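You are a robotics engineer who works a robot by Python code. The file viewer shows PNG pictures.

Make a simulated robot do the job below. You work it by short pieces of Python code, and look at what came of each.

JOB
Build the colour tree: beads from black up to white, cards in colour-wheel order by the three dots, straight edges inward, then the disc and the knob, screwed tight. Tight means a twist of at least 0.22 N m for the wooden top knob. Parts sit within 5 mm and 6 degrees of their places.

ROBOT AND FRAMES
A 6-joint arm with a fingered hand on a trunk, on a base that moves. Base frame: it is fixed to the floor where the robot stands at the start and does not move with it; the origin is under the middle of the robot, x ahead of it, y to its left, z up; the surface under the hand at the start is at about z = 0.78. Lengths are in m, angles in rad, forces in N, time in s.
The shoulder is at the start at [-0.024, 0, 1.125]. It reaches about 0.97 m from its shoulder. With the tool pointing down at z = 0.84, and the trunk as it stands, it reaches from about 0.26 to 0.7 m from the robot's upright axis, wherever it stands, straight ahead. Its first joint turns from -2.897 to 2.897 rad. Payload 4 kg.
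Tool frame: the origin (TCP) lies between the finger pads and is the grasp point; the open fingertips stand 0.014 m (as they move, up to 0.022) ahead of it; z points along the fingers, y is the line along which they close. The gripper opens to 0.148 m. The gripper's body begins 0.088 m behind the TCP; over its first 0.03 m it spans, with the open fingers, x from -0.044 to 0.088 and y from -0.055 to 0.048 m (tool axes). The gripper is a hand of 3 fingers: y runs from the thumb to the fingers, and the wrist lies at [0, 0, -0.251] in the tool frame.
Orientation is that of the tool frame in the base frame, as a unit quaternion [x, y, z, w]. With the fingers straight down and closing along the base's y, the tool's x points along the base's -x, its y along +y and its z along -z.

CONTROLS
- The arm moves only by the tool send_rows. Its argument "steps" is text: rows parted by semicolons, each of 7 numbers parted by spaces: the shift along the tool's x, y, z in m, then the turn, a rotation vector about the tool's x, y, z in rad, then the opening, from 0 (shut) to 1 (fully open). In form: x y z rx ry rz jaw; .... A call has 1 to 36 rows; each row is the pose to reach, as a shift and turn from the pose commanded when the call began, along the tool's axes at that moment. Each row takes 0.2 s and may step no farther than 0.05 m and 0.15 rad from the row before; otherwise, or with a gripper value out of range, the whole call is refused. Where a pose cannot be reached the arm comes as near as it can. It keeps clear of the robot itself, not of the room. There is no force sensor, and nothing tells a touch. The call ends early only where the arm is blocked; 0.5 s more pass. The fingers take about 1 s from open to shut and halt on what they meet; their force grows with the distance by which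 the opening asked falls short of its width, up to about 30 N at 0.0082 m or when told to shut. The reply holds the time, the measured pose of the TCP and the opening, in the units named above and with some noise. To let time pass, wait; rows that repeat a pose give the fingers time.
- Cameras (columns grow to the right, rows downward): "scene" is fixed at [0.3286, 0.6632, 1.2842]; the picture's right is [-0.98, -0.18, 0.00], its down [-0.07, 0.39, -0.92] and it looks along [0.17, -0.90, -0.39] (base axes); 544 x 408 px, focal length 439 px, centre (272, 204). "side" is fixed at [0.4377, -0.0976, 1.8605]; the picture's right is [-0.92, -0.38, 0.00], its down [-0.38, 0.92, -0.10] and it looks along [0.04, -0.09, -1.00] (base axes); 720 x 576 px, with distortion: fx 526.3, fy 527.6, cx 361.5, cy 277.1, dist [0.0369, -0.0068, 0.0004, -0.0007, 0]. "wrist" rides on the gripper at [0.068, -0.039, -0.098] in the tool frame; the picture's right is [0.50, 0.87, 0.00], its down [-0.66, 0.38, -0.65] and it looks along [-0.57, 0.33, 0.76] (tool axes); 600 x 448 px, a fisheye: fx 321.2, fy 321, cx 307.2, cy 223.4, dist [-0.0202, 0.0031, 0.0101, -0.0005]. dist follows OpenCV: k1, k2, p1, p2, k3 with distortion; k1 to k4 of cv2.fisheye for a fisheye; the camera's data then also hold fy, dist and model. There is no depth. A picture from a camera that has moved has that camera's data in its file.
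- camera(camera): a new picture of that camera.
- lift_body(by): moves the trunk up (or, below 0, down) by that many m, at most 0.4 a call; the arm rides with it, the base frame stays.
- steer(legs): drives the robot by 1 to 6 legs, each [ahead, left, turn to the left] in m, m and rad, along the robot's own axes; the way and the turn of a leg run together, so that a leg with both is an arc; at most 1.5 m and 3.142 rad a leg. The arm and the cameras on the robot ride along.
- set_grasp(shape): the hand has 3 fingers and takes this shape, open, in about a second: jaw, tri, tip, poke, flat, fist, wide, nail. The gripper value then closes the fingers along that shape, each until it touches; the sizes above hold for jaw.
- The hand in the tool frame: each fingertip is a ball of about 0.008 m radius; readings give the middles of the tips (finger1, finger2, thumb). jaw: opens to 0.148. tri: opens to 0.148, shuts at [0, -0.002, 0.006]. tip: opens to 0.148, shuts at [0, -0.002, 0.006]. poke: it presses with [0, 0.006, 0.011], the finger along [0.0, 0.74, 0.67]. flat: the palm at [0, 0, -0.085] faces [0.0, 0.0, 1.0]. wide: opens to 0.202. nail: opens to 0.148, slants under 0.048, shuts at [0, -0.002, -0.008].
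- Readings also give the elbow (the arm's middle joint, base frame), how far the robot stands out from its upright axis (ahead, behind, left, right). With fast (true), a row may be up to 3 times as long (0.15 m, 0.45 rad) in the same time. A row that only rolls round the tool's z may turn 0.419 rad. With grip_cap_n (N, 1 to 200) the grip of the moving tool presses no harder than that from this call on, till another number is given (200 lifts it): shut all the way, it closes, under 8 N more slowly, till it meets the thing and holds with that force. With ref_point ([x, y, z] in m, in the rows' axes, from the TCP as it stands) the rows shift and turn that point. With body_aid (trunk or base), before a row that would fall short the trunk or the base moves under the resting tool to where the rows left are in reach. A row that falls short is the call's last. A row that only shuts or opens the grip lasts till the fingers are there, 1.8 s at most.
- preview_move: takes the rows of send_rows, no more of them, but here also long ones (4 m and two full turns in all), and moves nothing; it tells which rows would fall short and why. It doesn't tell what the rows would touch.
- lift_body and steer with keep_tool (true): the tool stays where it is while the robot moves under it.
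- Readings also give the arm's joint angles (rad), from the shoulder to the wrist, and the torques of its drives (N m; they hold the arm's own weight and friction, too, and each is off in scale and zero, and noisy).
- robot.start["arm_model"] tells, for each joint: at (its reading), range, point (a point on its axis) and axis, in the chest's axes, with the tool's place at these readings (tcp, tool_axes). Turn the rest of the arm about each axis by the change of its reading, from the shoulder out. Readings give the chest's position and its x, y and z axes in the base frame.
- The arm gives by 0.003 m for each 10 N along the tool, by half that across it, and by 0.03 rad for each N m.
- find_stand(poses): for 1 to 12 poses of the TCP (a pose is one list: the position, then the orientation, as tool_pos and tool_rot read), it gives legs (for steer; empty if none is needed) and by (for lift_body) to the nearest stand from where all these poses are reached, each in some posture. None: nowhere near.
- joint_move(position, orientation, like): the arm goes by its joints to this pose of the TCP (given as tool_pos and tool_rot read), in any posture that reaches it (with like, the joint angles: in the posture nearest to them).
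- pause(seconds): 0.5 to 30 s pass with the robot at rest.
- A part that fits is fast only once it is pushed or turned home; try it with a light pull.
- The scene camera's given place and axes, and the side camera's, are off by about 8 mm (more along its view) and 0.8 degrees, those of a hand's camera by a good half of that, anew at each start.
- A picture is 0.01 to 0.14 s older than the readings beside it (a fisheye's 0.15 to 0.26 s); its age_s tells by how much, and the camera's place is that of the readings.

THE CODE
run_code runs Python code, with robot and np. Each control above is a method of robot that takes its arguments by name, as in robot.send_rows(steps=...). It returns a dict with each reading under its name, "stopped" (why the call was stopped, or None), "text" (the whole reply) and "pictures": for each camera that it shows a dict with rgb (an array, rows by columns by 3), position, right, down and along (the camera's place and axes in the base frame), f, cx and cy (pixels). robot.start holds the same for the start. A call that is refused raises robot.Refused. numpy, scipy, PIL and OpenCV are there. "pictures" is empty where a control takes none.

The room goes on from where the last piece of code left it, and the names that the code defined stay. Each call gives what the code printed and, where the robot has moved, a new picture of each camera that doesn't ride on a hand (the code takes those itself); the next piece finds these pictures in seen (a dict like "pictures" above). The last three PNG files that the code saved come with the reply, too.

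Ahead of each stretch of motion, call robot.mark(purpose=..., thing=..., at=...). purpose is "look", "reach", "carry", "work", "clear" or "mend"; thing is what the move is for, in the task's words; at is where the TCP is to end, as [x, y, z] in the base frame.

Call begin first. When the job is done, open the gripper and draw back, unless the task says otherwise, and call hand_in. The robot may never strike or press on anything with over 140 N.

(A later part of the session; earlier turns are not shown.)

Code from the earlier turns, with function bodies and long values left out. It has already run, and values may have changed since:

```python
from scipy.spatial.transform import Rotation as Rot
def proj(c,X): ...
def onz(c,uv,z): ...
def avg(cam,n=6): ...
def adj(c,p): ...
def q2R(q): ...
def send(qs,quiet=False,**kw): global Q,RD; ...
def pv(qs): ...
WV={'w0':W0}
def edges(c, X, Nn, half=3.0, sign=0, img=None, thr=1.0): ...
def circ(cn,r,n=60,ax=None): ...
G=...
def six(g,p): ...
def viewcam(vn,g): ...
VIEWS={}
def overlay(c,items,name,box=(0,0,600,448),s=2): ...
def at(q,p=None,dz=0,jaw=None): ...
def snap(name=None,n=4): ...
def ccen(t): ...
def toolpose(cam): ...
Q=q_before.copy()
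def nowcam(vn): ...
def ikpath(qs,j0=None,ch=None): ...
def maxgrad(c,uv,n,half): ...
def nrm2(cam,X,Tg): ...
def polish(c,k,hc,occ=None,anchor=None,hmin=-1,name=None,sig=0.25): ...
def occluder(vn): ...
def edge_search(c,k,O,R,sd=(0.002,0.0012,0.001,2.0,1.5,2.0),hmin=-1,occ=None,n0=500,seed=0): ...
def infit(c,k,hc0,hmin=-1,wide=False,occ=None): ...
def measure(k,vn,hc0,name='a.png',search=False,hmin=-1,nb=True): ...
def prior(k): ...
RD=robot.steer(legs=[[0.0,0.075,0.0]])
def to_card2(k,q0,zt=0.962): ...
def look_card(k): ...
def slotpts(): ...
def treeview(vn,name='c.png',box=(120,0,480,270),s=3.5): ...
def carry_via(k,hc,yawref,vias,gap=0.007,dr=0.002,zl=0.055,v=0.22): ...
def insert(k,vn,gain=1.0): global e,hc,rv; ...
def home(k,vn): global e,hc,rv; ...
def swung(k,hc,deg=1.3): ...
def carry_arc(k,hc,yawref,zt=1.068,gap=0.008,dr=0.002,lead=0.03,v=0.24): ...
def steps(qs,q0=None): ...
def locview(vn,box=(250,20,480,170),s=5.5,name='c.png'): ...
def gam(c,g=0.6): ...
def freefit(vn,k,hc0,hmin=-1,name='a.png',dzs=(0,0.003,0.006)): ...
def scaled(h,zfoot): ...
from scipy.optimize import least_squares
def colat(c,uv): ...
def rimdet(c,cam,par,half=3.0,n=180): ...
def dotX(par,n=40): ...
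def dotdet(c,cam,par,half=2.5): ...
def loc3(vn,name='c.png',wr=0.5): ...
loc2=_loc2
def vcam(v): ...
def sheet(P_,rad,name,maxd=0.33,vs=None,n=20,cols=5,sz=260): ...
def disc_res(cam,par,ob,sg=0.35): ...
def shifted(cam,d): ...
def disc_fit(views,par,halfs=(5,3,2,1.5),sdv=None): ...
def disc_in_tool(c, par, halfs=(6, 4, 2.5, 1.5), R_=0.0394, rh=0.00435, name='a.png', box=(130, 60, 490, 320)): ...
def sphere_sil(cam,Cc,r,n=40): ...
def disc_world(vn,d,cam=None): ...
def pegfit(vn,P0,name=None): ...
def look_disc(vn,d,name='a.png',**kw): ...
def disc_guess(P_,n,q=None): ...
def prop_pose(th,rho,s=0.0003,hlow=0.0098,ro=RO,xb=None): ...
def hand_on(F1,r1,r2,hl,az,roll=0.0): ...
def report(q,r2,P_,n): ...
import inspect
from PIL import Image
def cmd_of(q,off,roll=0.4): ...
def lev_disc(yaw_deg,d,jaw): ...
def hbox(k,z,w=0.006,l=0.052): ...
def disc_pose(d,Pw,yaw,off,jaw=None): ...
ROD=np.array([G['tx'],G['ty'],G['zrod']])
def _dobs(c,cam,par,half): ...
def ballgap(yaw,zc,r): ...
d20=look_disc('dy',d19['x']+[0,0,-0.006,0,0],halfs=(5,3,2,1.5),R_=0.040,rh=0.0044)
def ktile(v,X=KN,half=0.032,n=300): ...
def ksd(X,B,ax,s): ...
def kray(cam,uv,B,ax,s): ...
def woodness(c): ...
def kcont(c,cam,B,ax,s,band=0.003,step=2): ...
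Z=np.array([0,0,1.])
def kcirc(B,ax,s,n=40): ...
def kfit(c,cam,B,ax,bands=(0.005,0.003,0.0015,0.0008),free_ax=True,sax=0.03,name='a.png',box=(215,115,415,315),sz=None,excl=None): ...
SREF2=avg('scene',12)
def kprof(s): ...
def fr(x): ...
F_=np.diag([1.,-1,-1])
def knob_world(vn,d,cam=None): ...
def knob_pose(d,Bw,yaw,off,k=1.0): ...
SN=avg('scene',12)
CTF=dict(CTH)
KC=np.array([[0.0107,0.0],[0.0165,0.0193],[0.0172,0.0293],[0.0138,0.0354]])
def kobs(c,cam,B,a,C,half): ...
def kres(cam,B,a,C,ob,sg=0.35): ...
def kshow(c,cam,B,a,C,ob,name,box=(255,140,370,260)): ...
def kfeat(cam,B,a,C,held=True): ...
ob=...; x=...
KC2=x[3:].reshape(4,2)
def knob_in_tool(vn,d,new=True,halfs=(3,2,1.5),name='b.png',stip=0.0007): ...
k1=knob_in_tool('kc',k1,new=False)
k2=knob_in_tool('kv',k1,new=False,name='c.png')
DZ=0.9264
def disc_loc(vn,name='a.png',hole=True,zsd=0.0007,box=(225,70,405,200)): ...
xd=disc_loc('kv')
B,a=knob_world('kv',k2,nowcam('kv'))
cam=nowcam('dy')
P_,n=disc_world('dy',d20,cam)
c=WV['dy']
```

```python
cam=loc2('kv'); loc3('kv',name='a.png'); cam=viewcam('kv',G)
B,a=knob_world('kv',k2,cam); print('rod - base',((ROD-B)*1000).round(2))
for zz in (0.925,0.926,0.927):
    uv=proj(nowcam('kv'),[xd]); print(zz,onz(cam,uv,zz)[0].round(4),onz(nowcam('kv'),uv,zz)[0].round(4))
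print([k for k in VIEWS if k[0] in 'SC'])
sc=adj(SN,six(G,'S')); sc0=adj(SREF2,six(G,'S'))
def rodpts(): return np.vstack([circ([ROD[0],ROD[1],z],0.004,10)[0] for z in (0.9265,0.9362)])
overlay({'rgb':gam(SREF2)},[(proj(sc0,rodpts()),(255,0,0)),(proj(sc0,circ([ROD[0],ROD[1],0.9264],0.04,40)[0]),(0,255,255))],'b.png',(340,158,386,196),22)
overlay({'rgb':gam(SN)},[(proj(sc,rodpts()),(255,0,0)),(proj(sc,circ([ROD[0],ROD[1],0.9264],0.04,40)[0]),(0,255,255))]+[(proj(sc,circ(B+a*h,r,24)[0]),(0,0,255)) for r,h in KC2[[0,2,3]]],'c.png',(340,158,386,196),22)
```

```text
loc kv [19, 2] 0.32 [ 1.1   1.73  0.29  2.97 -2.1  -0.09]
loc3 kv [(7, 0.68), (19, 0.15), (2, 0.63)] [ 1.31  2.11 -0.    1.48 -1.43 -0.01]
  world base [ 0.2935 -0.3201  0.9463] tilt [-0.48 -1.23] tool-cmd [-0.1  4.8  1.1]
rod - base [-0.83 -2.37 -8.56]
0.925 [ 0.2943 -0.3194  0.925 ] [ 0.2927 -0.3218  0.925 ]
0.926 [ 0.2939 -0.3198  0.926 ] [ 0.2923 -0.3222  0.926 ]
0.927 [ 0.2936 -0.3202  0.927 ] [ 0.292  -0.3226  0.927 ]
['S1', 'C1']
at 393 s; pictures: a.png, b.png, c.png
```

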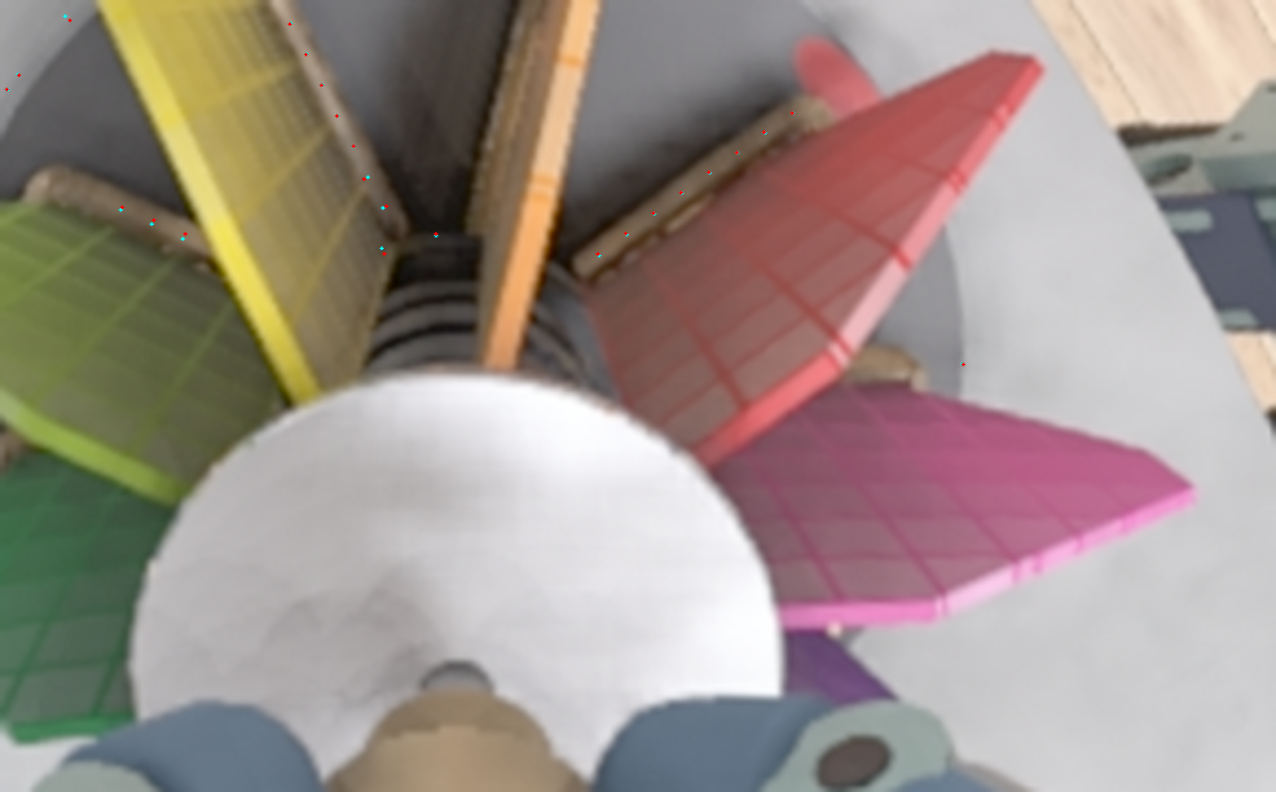

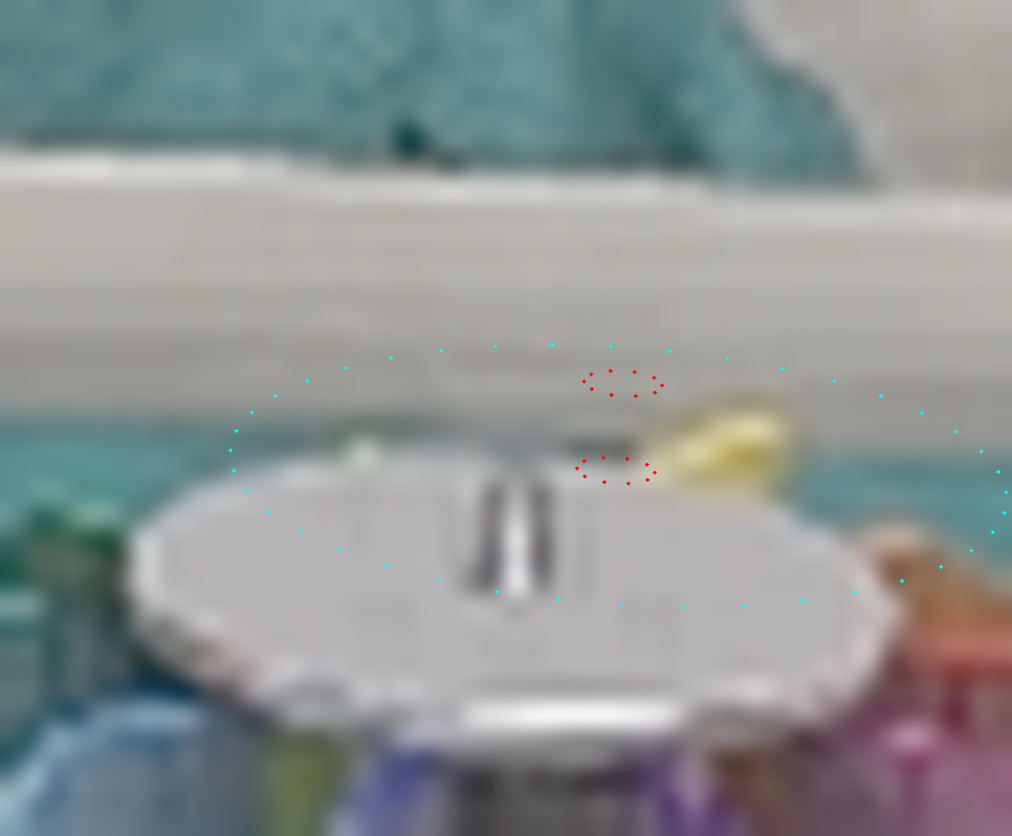

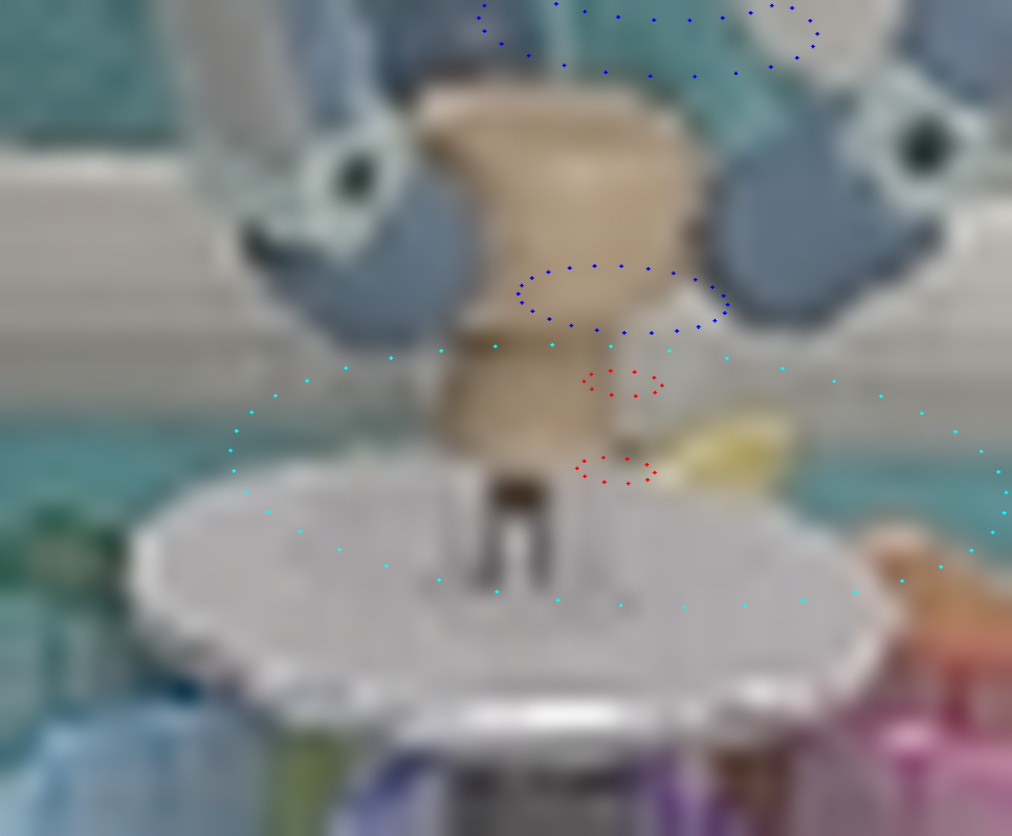

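```python
VIEWS.pop('kv',None)
kk=dict(B=k2['B']+np.array([-0.00035,0.0003,0.0006]),a=k2['a'])
RS=np.array([0.2923,-0.3222])   # rod as seen in the uncorrected wrist frame
p,R=toolpose(nowcam('kv')); dR=R@q2R(Q).T; print('rot err',np.degrees(Rot.from_matrix(dR).as_rotvec()).round(2)); RERR=Rot.from_matrix(dR).as_rotvec()
offT=np.array([-0.0014,0.0023,0.0011])
qs_=knob_pose(kk,np.r_[RS,0.9377-0.0025],19,offT,k=0.9); qs_[4:6]-=RERR[:2]; print(qs_,np.degrees(qs_[3:6]),Q)
qs=np.array([np.r_[Q[:2]+(qs_[:2]-Q[:2])*a,Q[2]+(qs_[2]-Q[2])*b,Q[3:6]+(qs_[3:6]-Q[3:6])*a,Q[6]] for a,b in ((0.5,0.1),(0.95,0.33),(1,0.58),(1,0.8),(1,0.95),(1,1))])
send(qs)
k3=knob_in_tool('kw',k2); B,a=knob_world('kw',k3); xd=disc_loc('kw',hole=False)
```

```text
rot err [-0.28 -0.09 -0.15]
[ 0.2945 -0.3244  0.9616  0.3316 -0.035   0.0079  0.1723] [19.     -2.0075  0.4533] [ 0.2944 -0.3249  0.972   0.3316 -0.0195  0.0017  0.1723]
t=394.3 pos=[ 0.2928 -0.3211  0.9621] yaw=18.7 tilt=[-2.4  0.4] err_mm=[-1.7  3.3  0.5] w=0.0355 stop=None
   tips [[0.0194, 0.012, 0.0044], [-0.017, 0.0104, 0.004], [-0.0001, -0.0218, 0.0043]] j [0.833, 0.197, 0.0, 2.243, 0.113, 0.586, -2.819] tq [0.34, -12.26, -0.8, -6.37, 0.48, -0.28, 0.08]
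kw in tool: head [ 1.33 -0.17  1.83] base [ 0.73  0.77 26.8 ] tilt [ 1.37 -2.15] tips centre [ 1.7 -0.3] [(17, 0.39), (16, 0.71), (14, 0.7), (33, 0.34)]
  world base [ 0.2918 -0.3217  0.9349] tilt [-0.19 -0.03] tool-cmd [-1.5  3.4  0.1]
kw disc seen at [ 0.2938 -0.3195  0.9262] [(8, 0.12, 0.22), (26, 0.13, 0.36)]
at 394 s; pictures: scene, side, b.png, a.png
```

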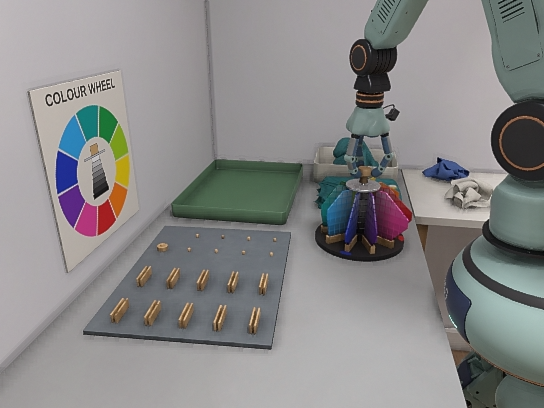

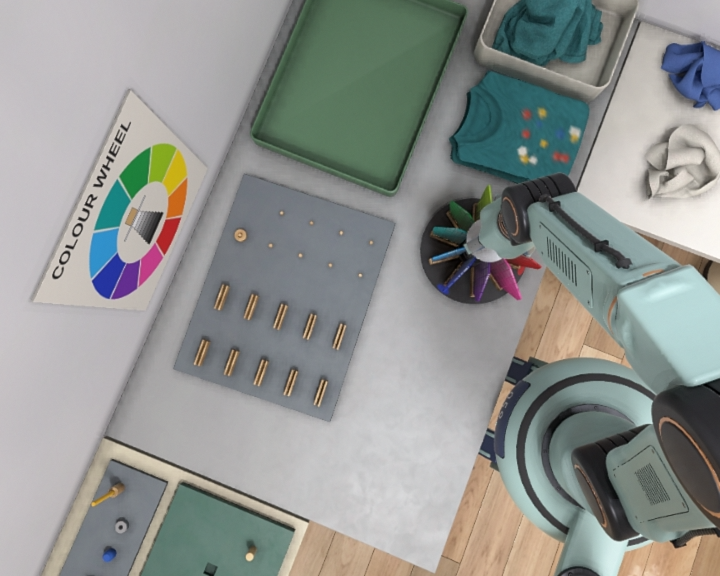

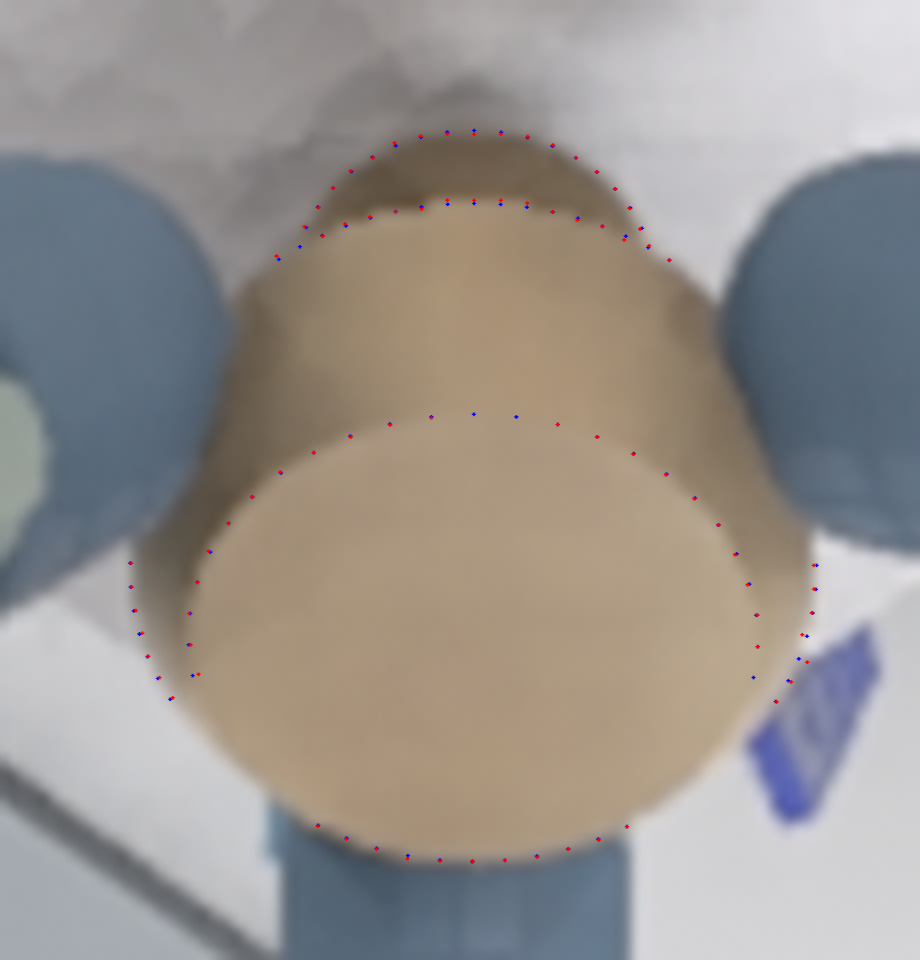

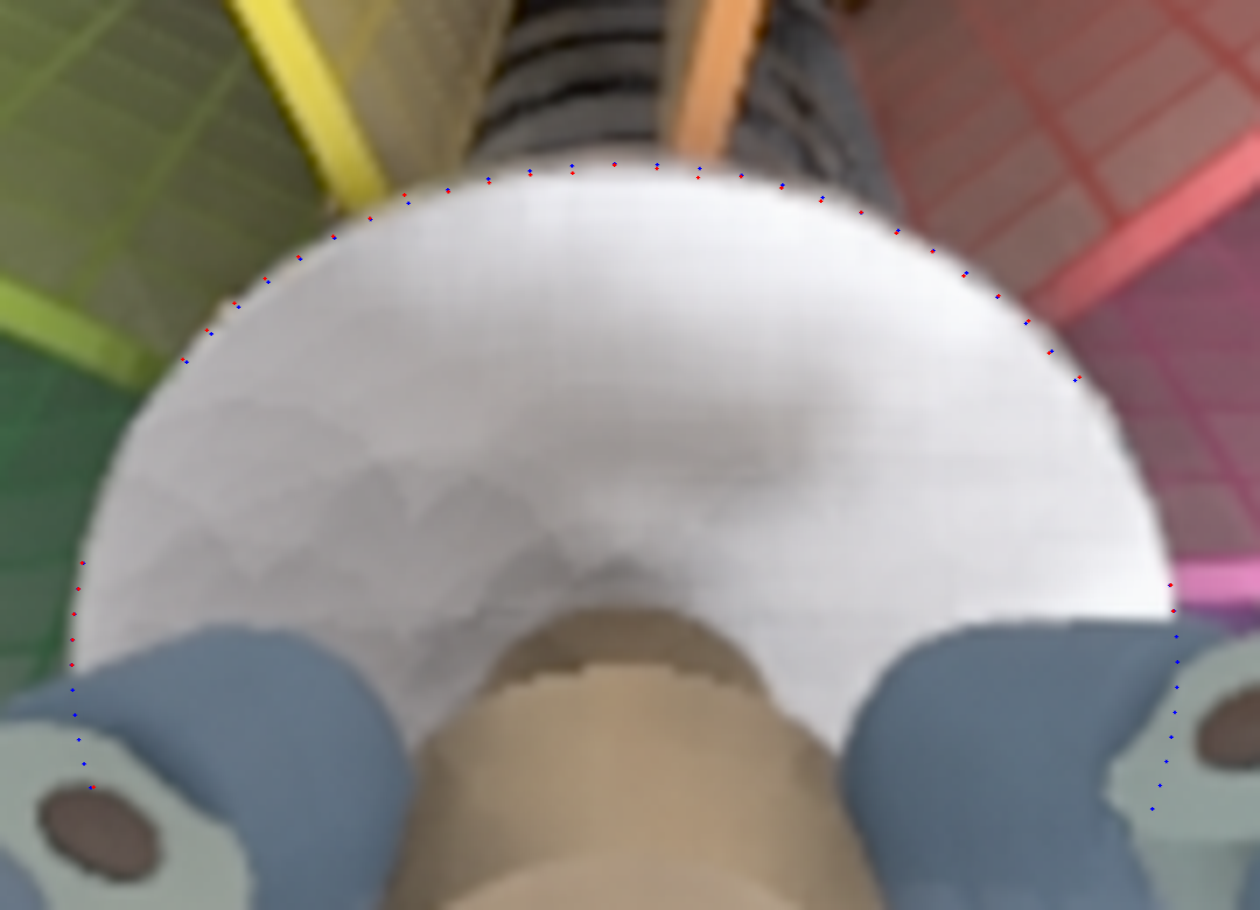

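```python
qa=at(Q,Q[:2]+[0.0002,-0.0004])
send([at(qa,dz=-0.0012),at(qa,dz=-0.0026),at(qa,dz=-0.003)])
k4=knob_in_tool('kx',k3); B,a=knob_world('kx',k4)
SN=avg('scene',12); Image.fromarray(gam(SN)).crop((340,158,386,196)).resize((1012,836),Image.BICUBIC).save('c.png')
```

```text
t=395.0 pos=[ 0.2935 -0.3217  0.9605] yaw=18.7 tilt=[-2.5  0.4] err_mm=[-1.2  3.1  1.9] w=0.0358 stop=None
   tips [[0.0194, 0.012, 0.0044], [-0.0178, 0.0107, 0.0043], [-0.0001, -0.0218, 0.0043]] j [0.833, 0.201, 0.0, 2.241, 0.113, 0.585, -2.819] tq [0.55, -10.93, -1.03, -5.48, 0.5, -0.49, 0.07]
kx in tool: head [1.5  0.14 1.24] base [ 0.98  1.12 26.21] tilt [ 1.19 -2.25] tips centre [ 1.2 -0. ] [(17, 0.35), (16, 0.75), (14, 0.83), (35, 0.38)]
  world base [ 0.2922 -0.3218  0.9345] tilt [-0.03 -0.04] tool-cmd [-1.   3.3  2.1]
at 395 s; pictures: scene, side, b.png, c.png
```

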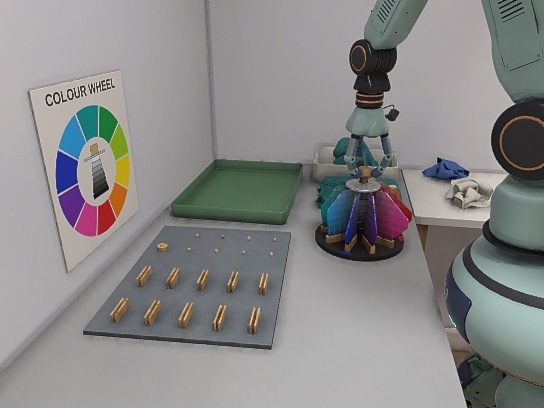

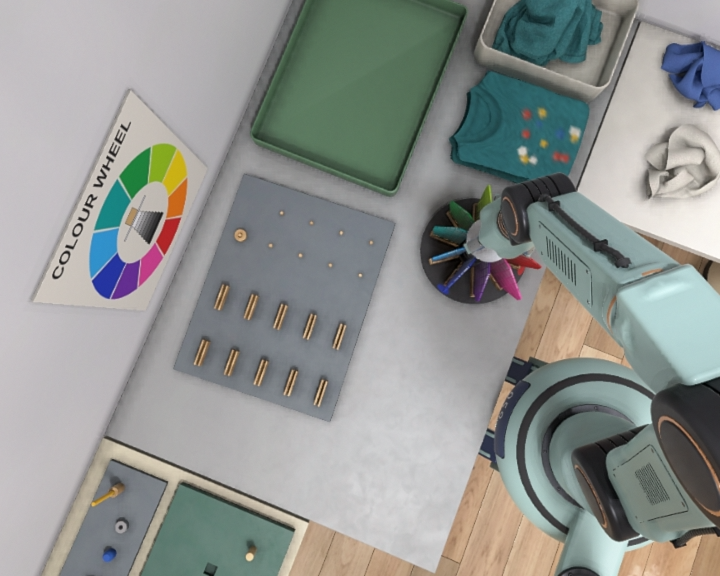

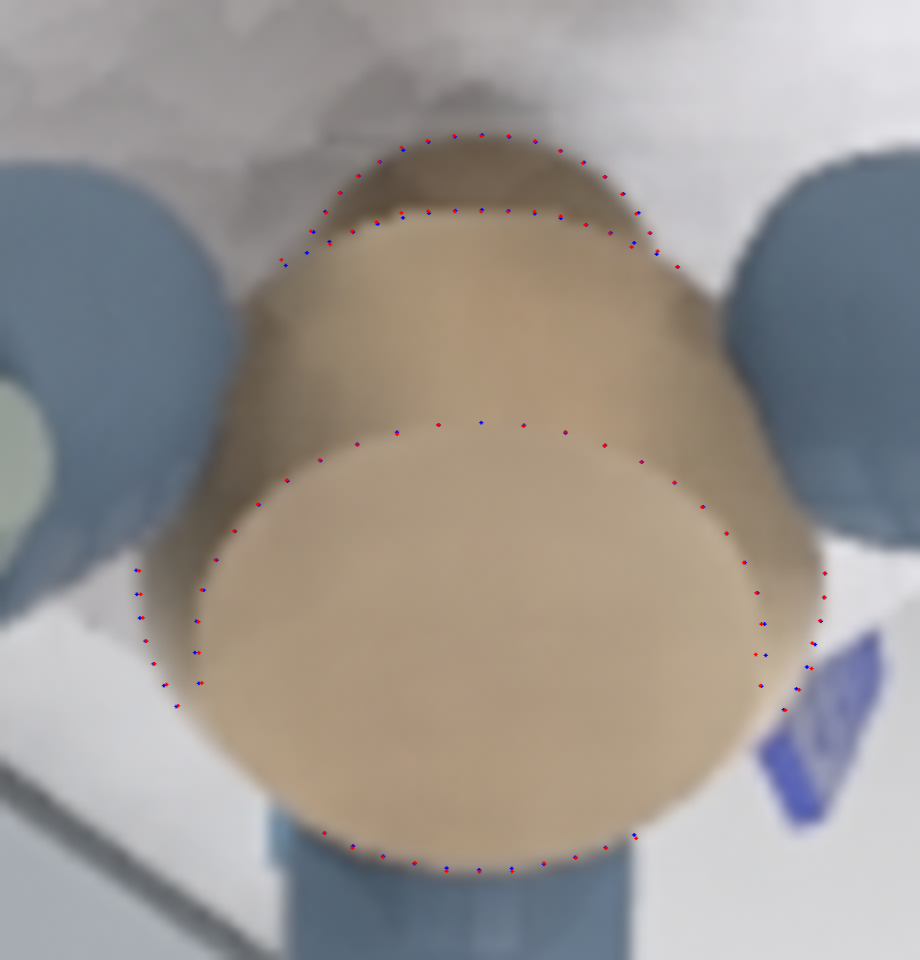

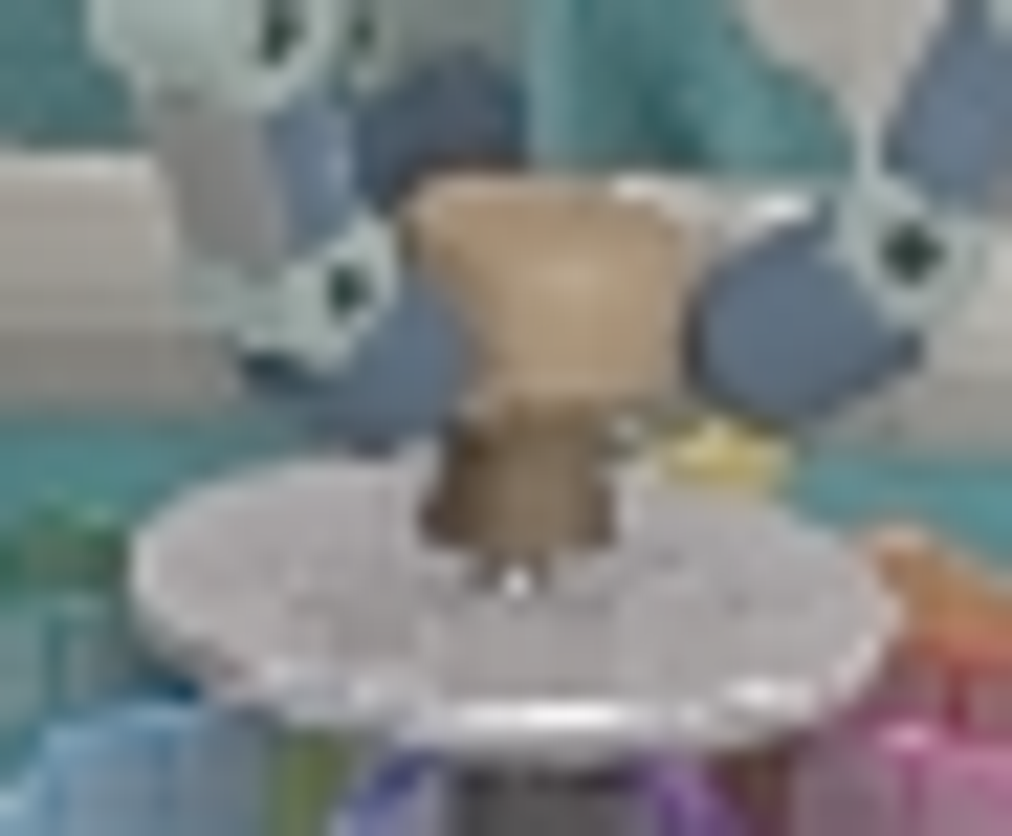

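```python
kk=dict(B=(k4['B']+k3['B'])/2+np.array([-0.0002,0.0001,0]),a=(k4['a']+k3['a'])/2)
def cone(yaw,Bc):
    q=knob_pose(kk,Bc,yaw,np.zeros(3),k=0.95); q[4:6]-=RERR[:2]; return q
Bc=Q[:3]+q2R(Q)@kk['B']+[0,0.0006,0]; print(Bc,cone(19,Bc),Q)
th=np.cumsum([0.05,0.11]+[0.145]*14+[0.09,0.03])
qs=np.array([cone(19-np.degrees(t),Bc-[0,0,0.0002*t]) for t in th]); print(th[-1],steps(qs),pv(qs))
robot.mark(purpose='work',thing='knob',at=[0.293,-0.322,0.957])
send(qs); Bc=Bc-[0,0,0.0002*th[-1]]
k5=knob_in_tool('k1a',k4); B,a=knob_world('k1a',k5)
SN=avg('scene',12); Image.fromarray(gam(SN)).crop((340,158,386,196)).resize((1012,836),Image.BICUBIC).save('c.png')
```

```text
[ 0.2935 -0.3243  0.9321] [ 0.2947 -0.324   0.9586  0.3316 -0.0366  0.0099  0.1723] [ 0.2947 -0.3248  0.9586  0.3316 -0.035   0.0079  0.1723]
2.3099999999999996 (np.float64(0.0007110451975232213), np.float64(0.14501139532152676)) every row is in reach
t=398.9 pos=[ 0.292  -0.3245  0.9595] yaw=-113.5 tilt=[1.8 1.3] err_mm=[-1.   0.9  1.4] w=0.0351 stop=None
   tips [[0.0199, 0.0111, 0.0048], [-0.0178, 0.0107, 0.0043], [-0.0001, -0.0218, 0.0043]] j [0.864, 0.237, 0.0, 2.19, 0.166, 0.675, -0.583] tq [1.44, -10.22, -0.71, -3.6, 0.26, -0.02, 0.12]
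k1a in tool: head [ 1.28 -0.22  0.81] base [ 0.7   0.59 25.79] tilt [ 1.34 -1.86] tips centre [ 1.2 -0. ] [(17, 0.37), (17, 0.41), (13, 0.95), (36, 0.37)]
  world base [ 0.2927 -0.3228  0.934 ] tilt [0.08 0.23] tool-cmd [-0.5  1.4  1.6]
at 399 s; pictures: scene, side, b.png, c.png
```

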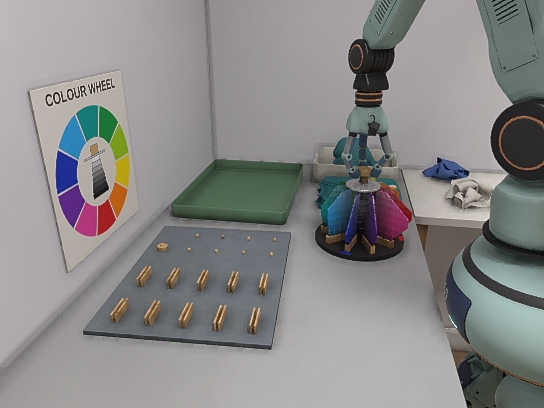

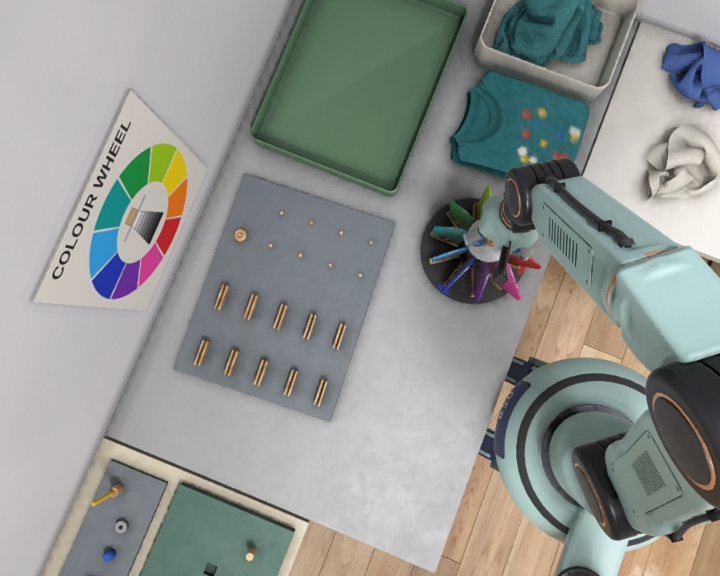

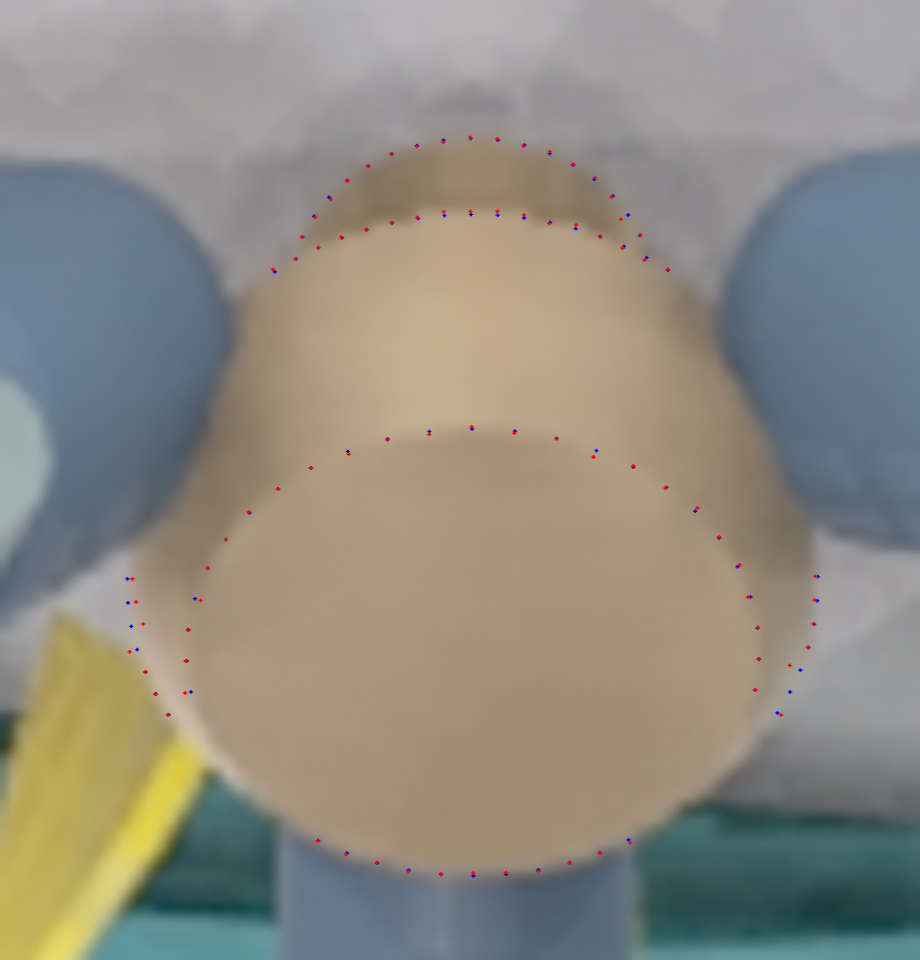

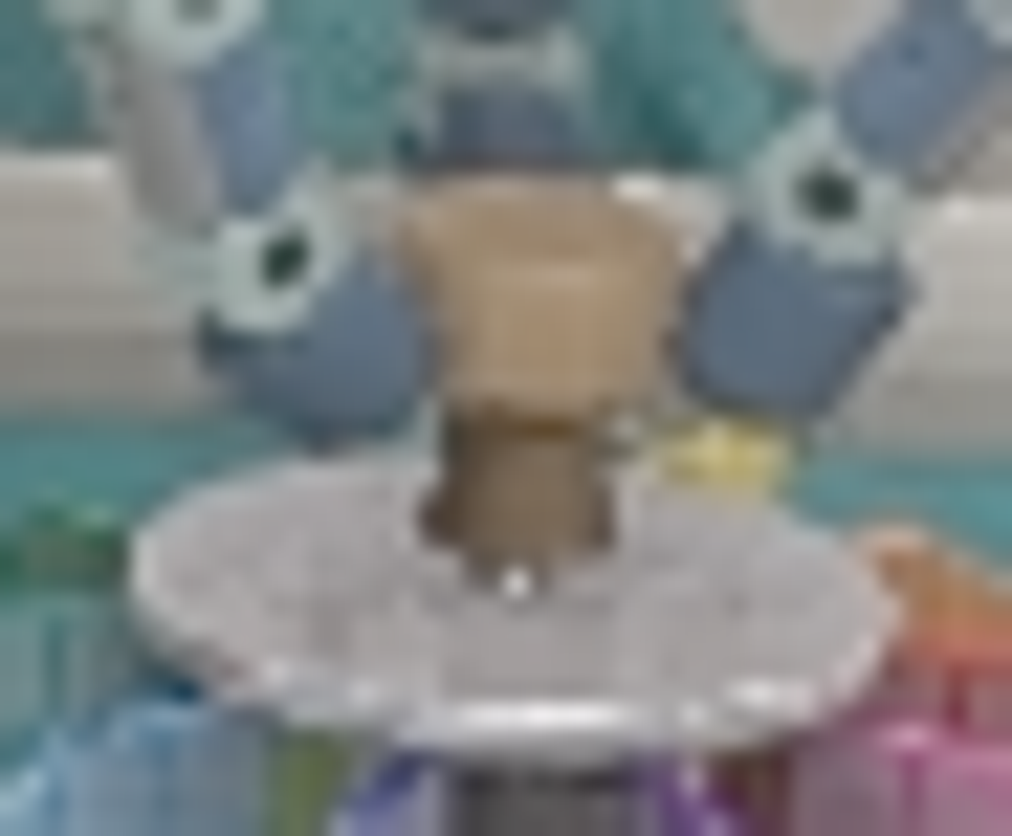

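```python
y0=np.degrees(Q[3]); kk=dict(B=kk['B']*[1,1,0]+[0,0,0.0265],a=(kk['a']+k5['a'])/2)
Bc=Q[:3]+q2R(Q)@kk['B']
th=np.cumsum([0.05,0.11]+[0.145]*21+[0.12,0.07,0.02])
qs=np.array([cone(y0-np.degrees(t),Bc-[0,0,0.0002*t]) for t in th]); print(th[-1],steps(qs),pv(qs),ikpath(qs,np.array(RD['joint angles']))[-1].round(3))
send(qs); Bc=Bc-[0,0,0.0002*th[-1]]
k6=knob_in_tool('k1b',k5); B,a=knob_world('k1b',k6)
SN=avg('scene',12); Image.fromarray(gam(SN)).crop((340,158,386,196)).resize((1012,836),Image.BICUBIC).save('c.png')
print(RD["joints allow a turn about the tool's z of"])
```

```text
3.415 (np.float64(0.00024743284950262705), np.float64(0.14501421861237648)) every row is in reach [0.846 0.209 0.    2.245 0.157 0.574 2.852 0.   ]
t=404.3 pos=[ 0.2932 -0.3214  0.9598] yaw=-309.1 tilt=[-2.3 -0.6] err_mm=[-1.2  1.9  2.4] w=0.0351 stop=None
   tips [[0.0199, 0.0111, 0.0048], [-0.0178, 0.0107, 0.0043], [-0.0001, -0.0218, 0.0043]] j [0.841, 0.199, 0.0, 2.253, 0.147, 0.569, 2.864] tq [0.65, -10.89, -1.15, -4.38, 0.3, 0.01, 0.07]
k1b in tool: head [ 1.7  -0.1   0.45] base [ 1.1   0.66 25.43] tilt [ 1.36 -1.74] tips centre [ 1.2 -0. ] [(17, 0.34), (16, 0.75), (14, 0.55), (34, 0.29)]
  world base [ 0.2924 -0.3227  0.9342] tilt [-0.07  0.14] tool-cmd [-1.   2.1  2.1]
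[0.175, -5.76]
at 404 s; pictures: scene, side, b.png, c.png
```

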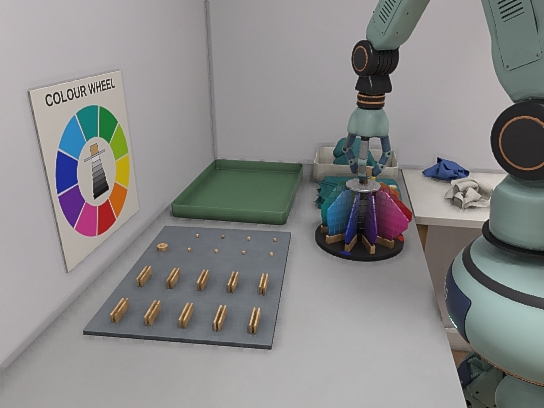

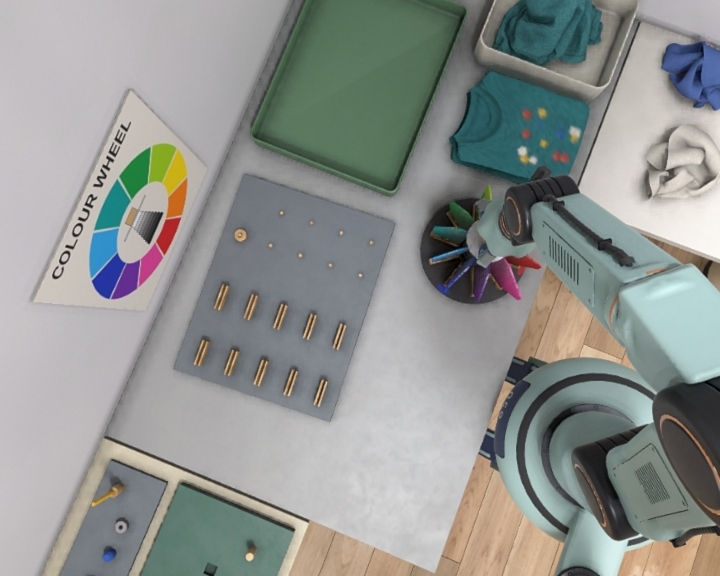

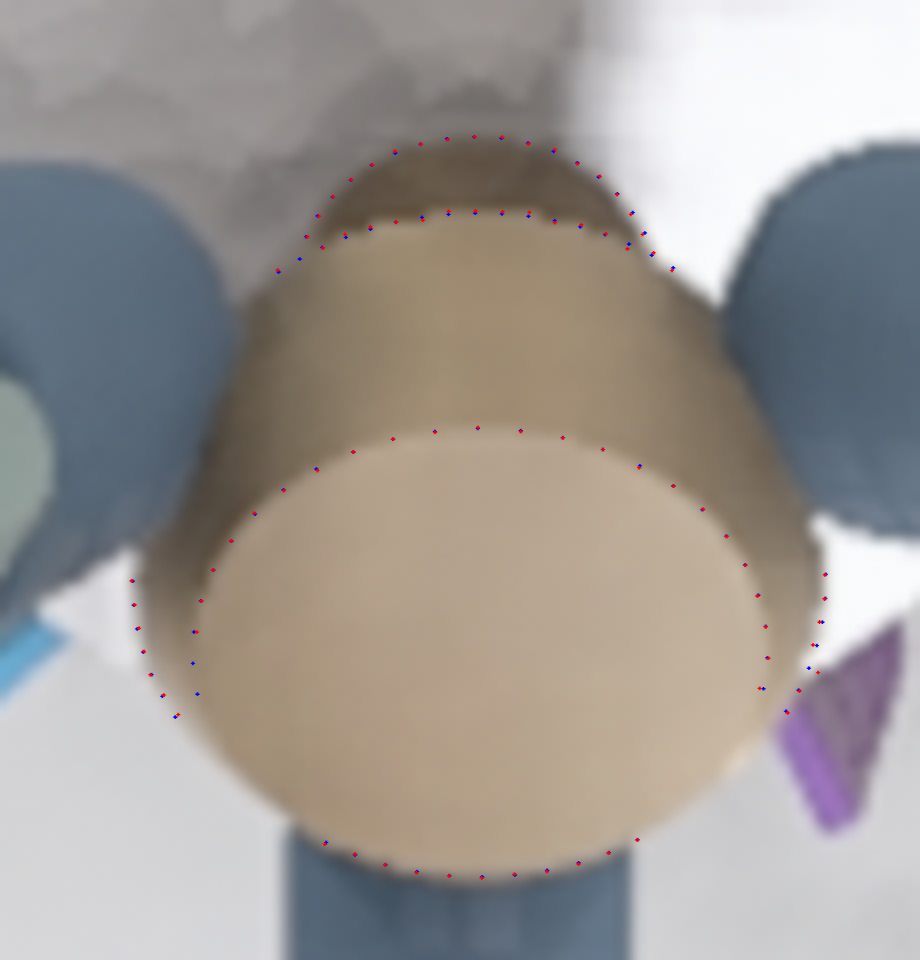

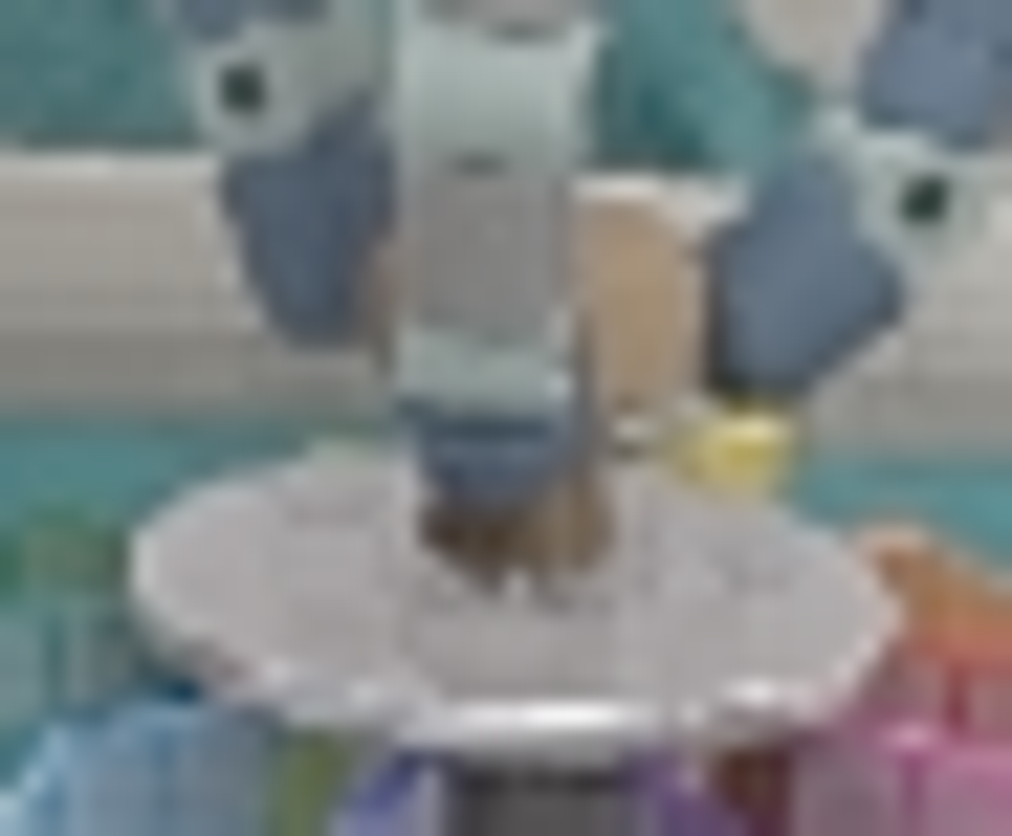

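```python
def gap(vn,d,name=None,g0=0.007,Rd=0.0396):
    c=WV[vn]; cam=nowcam(vn); p,R=toolpose(cam); B=p+R@d['B']
    t=cam['position']-B; t[2]=0; t/=np.linalg.norm(t); s_=np.cross(Z,t); w=np.radians(np.arange(-90,91,3.)); N=np.outer(np.cos(w),t)+np.outer(np.sin(w),s_)
    g=c['rgbf']@[0.299,0.587,0.114]; x=np.array([0,0,-g0])
    for half in (4,2.5,1.5):
        X=B+x+Rd*N; uv=proj(cam,X); tg=proj(cam,X+np.cross(Z,N)*1e-4)-uv; tg/=np.linalg.norm(tg,axis=1)[:,None]; n=np.c_[-tg[:,1],tg[:,0]]
        e,st,ok=edges(cam,X,N,half,-1,img=g,thr=8); ok&=colat(c,e+(proj(cam,B+x)-e)/np.linalg.norm(proj(cam,B+x)-e,axis=1)[:,None]*3).min(1)>110
        s=least_squares(lambda x:np.r_[((proj(cam,B+x+Rd*N[ok])-e[ok])*n[ok]).sum(1)/0.5,x[:2]/0.0001],x,loss='soft_l1',x_scale=1e-3); x=s.x
    print(vn,'gap',round(-x[2]*1000,2),'xy',round(x@t*1000,2),round(x@s_*1000,2),ok.sum(),np.median(np.abs(s.fun)).round(2),'disc z',round(B[2]+x[2],4))
    if name: overlay({'rgb':gam(c)},[(proj(cam,B+x+Rd*N),(0,0,255)),(e[ok],(255,0,0))],name,(215,85,415,215),6)
    return -x[2]
gap('kv',k2,g0=0.02); gap('kw',k3,g0=0.009); gap('kx',k4,'a.png'); gap('k1a',k5,'b.png'); gap('k1b',k6,'c.png')
```

```text
kv gap 21.35 xy -0.82 0.19 61 0.49 disc z 0.9248
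kw gap 7.78 xy -1.34 0.1 55 0.48 disc z 0.9271
kx gap 7.68 xy -1.36 0.16 54 0.74 disc z 0.9268
k1a gap 6.31 xy -0.12 -0.62 54 0.52 disc z 0.9276
k1b gap 6.68 xy -1.1 0.35 53 0.49 disc z 0.9275
at 404 s; pictures: a.png, b.png, c.png
```

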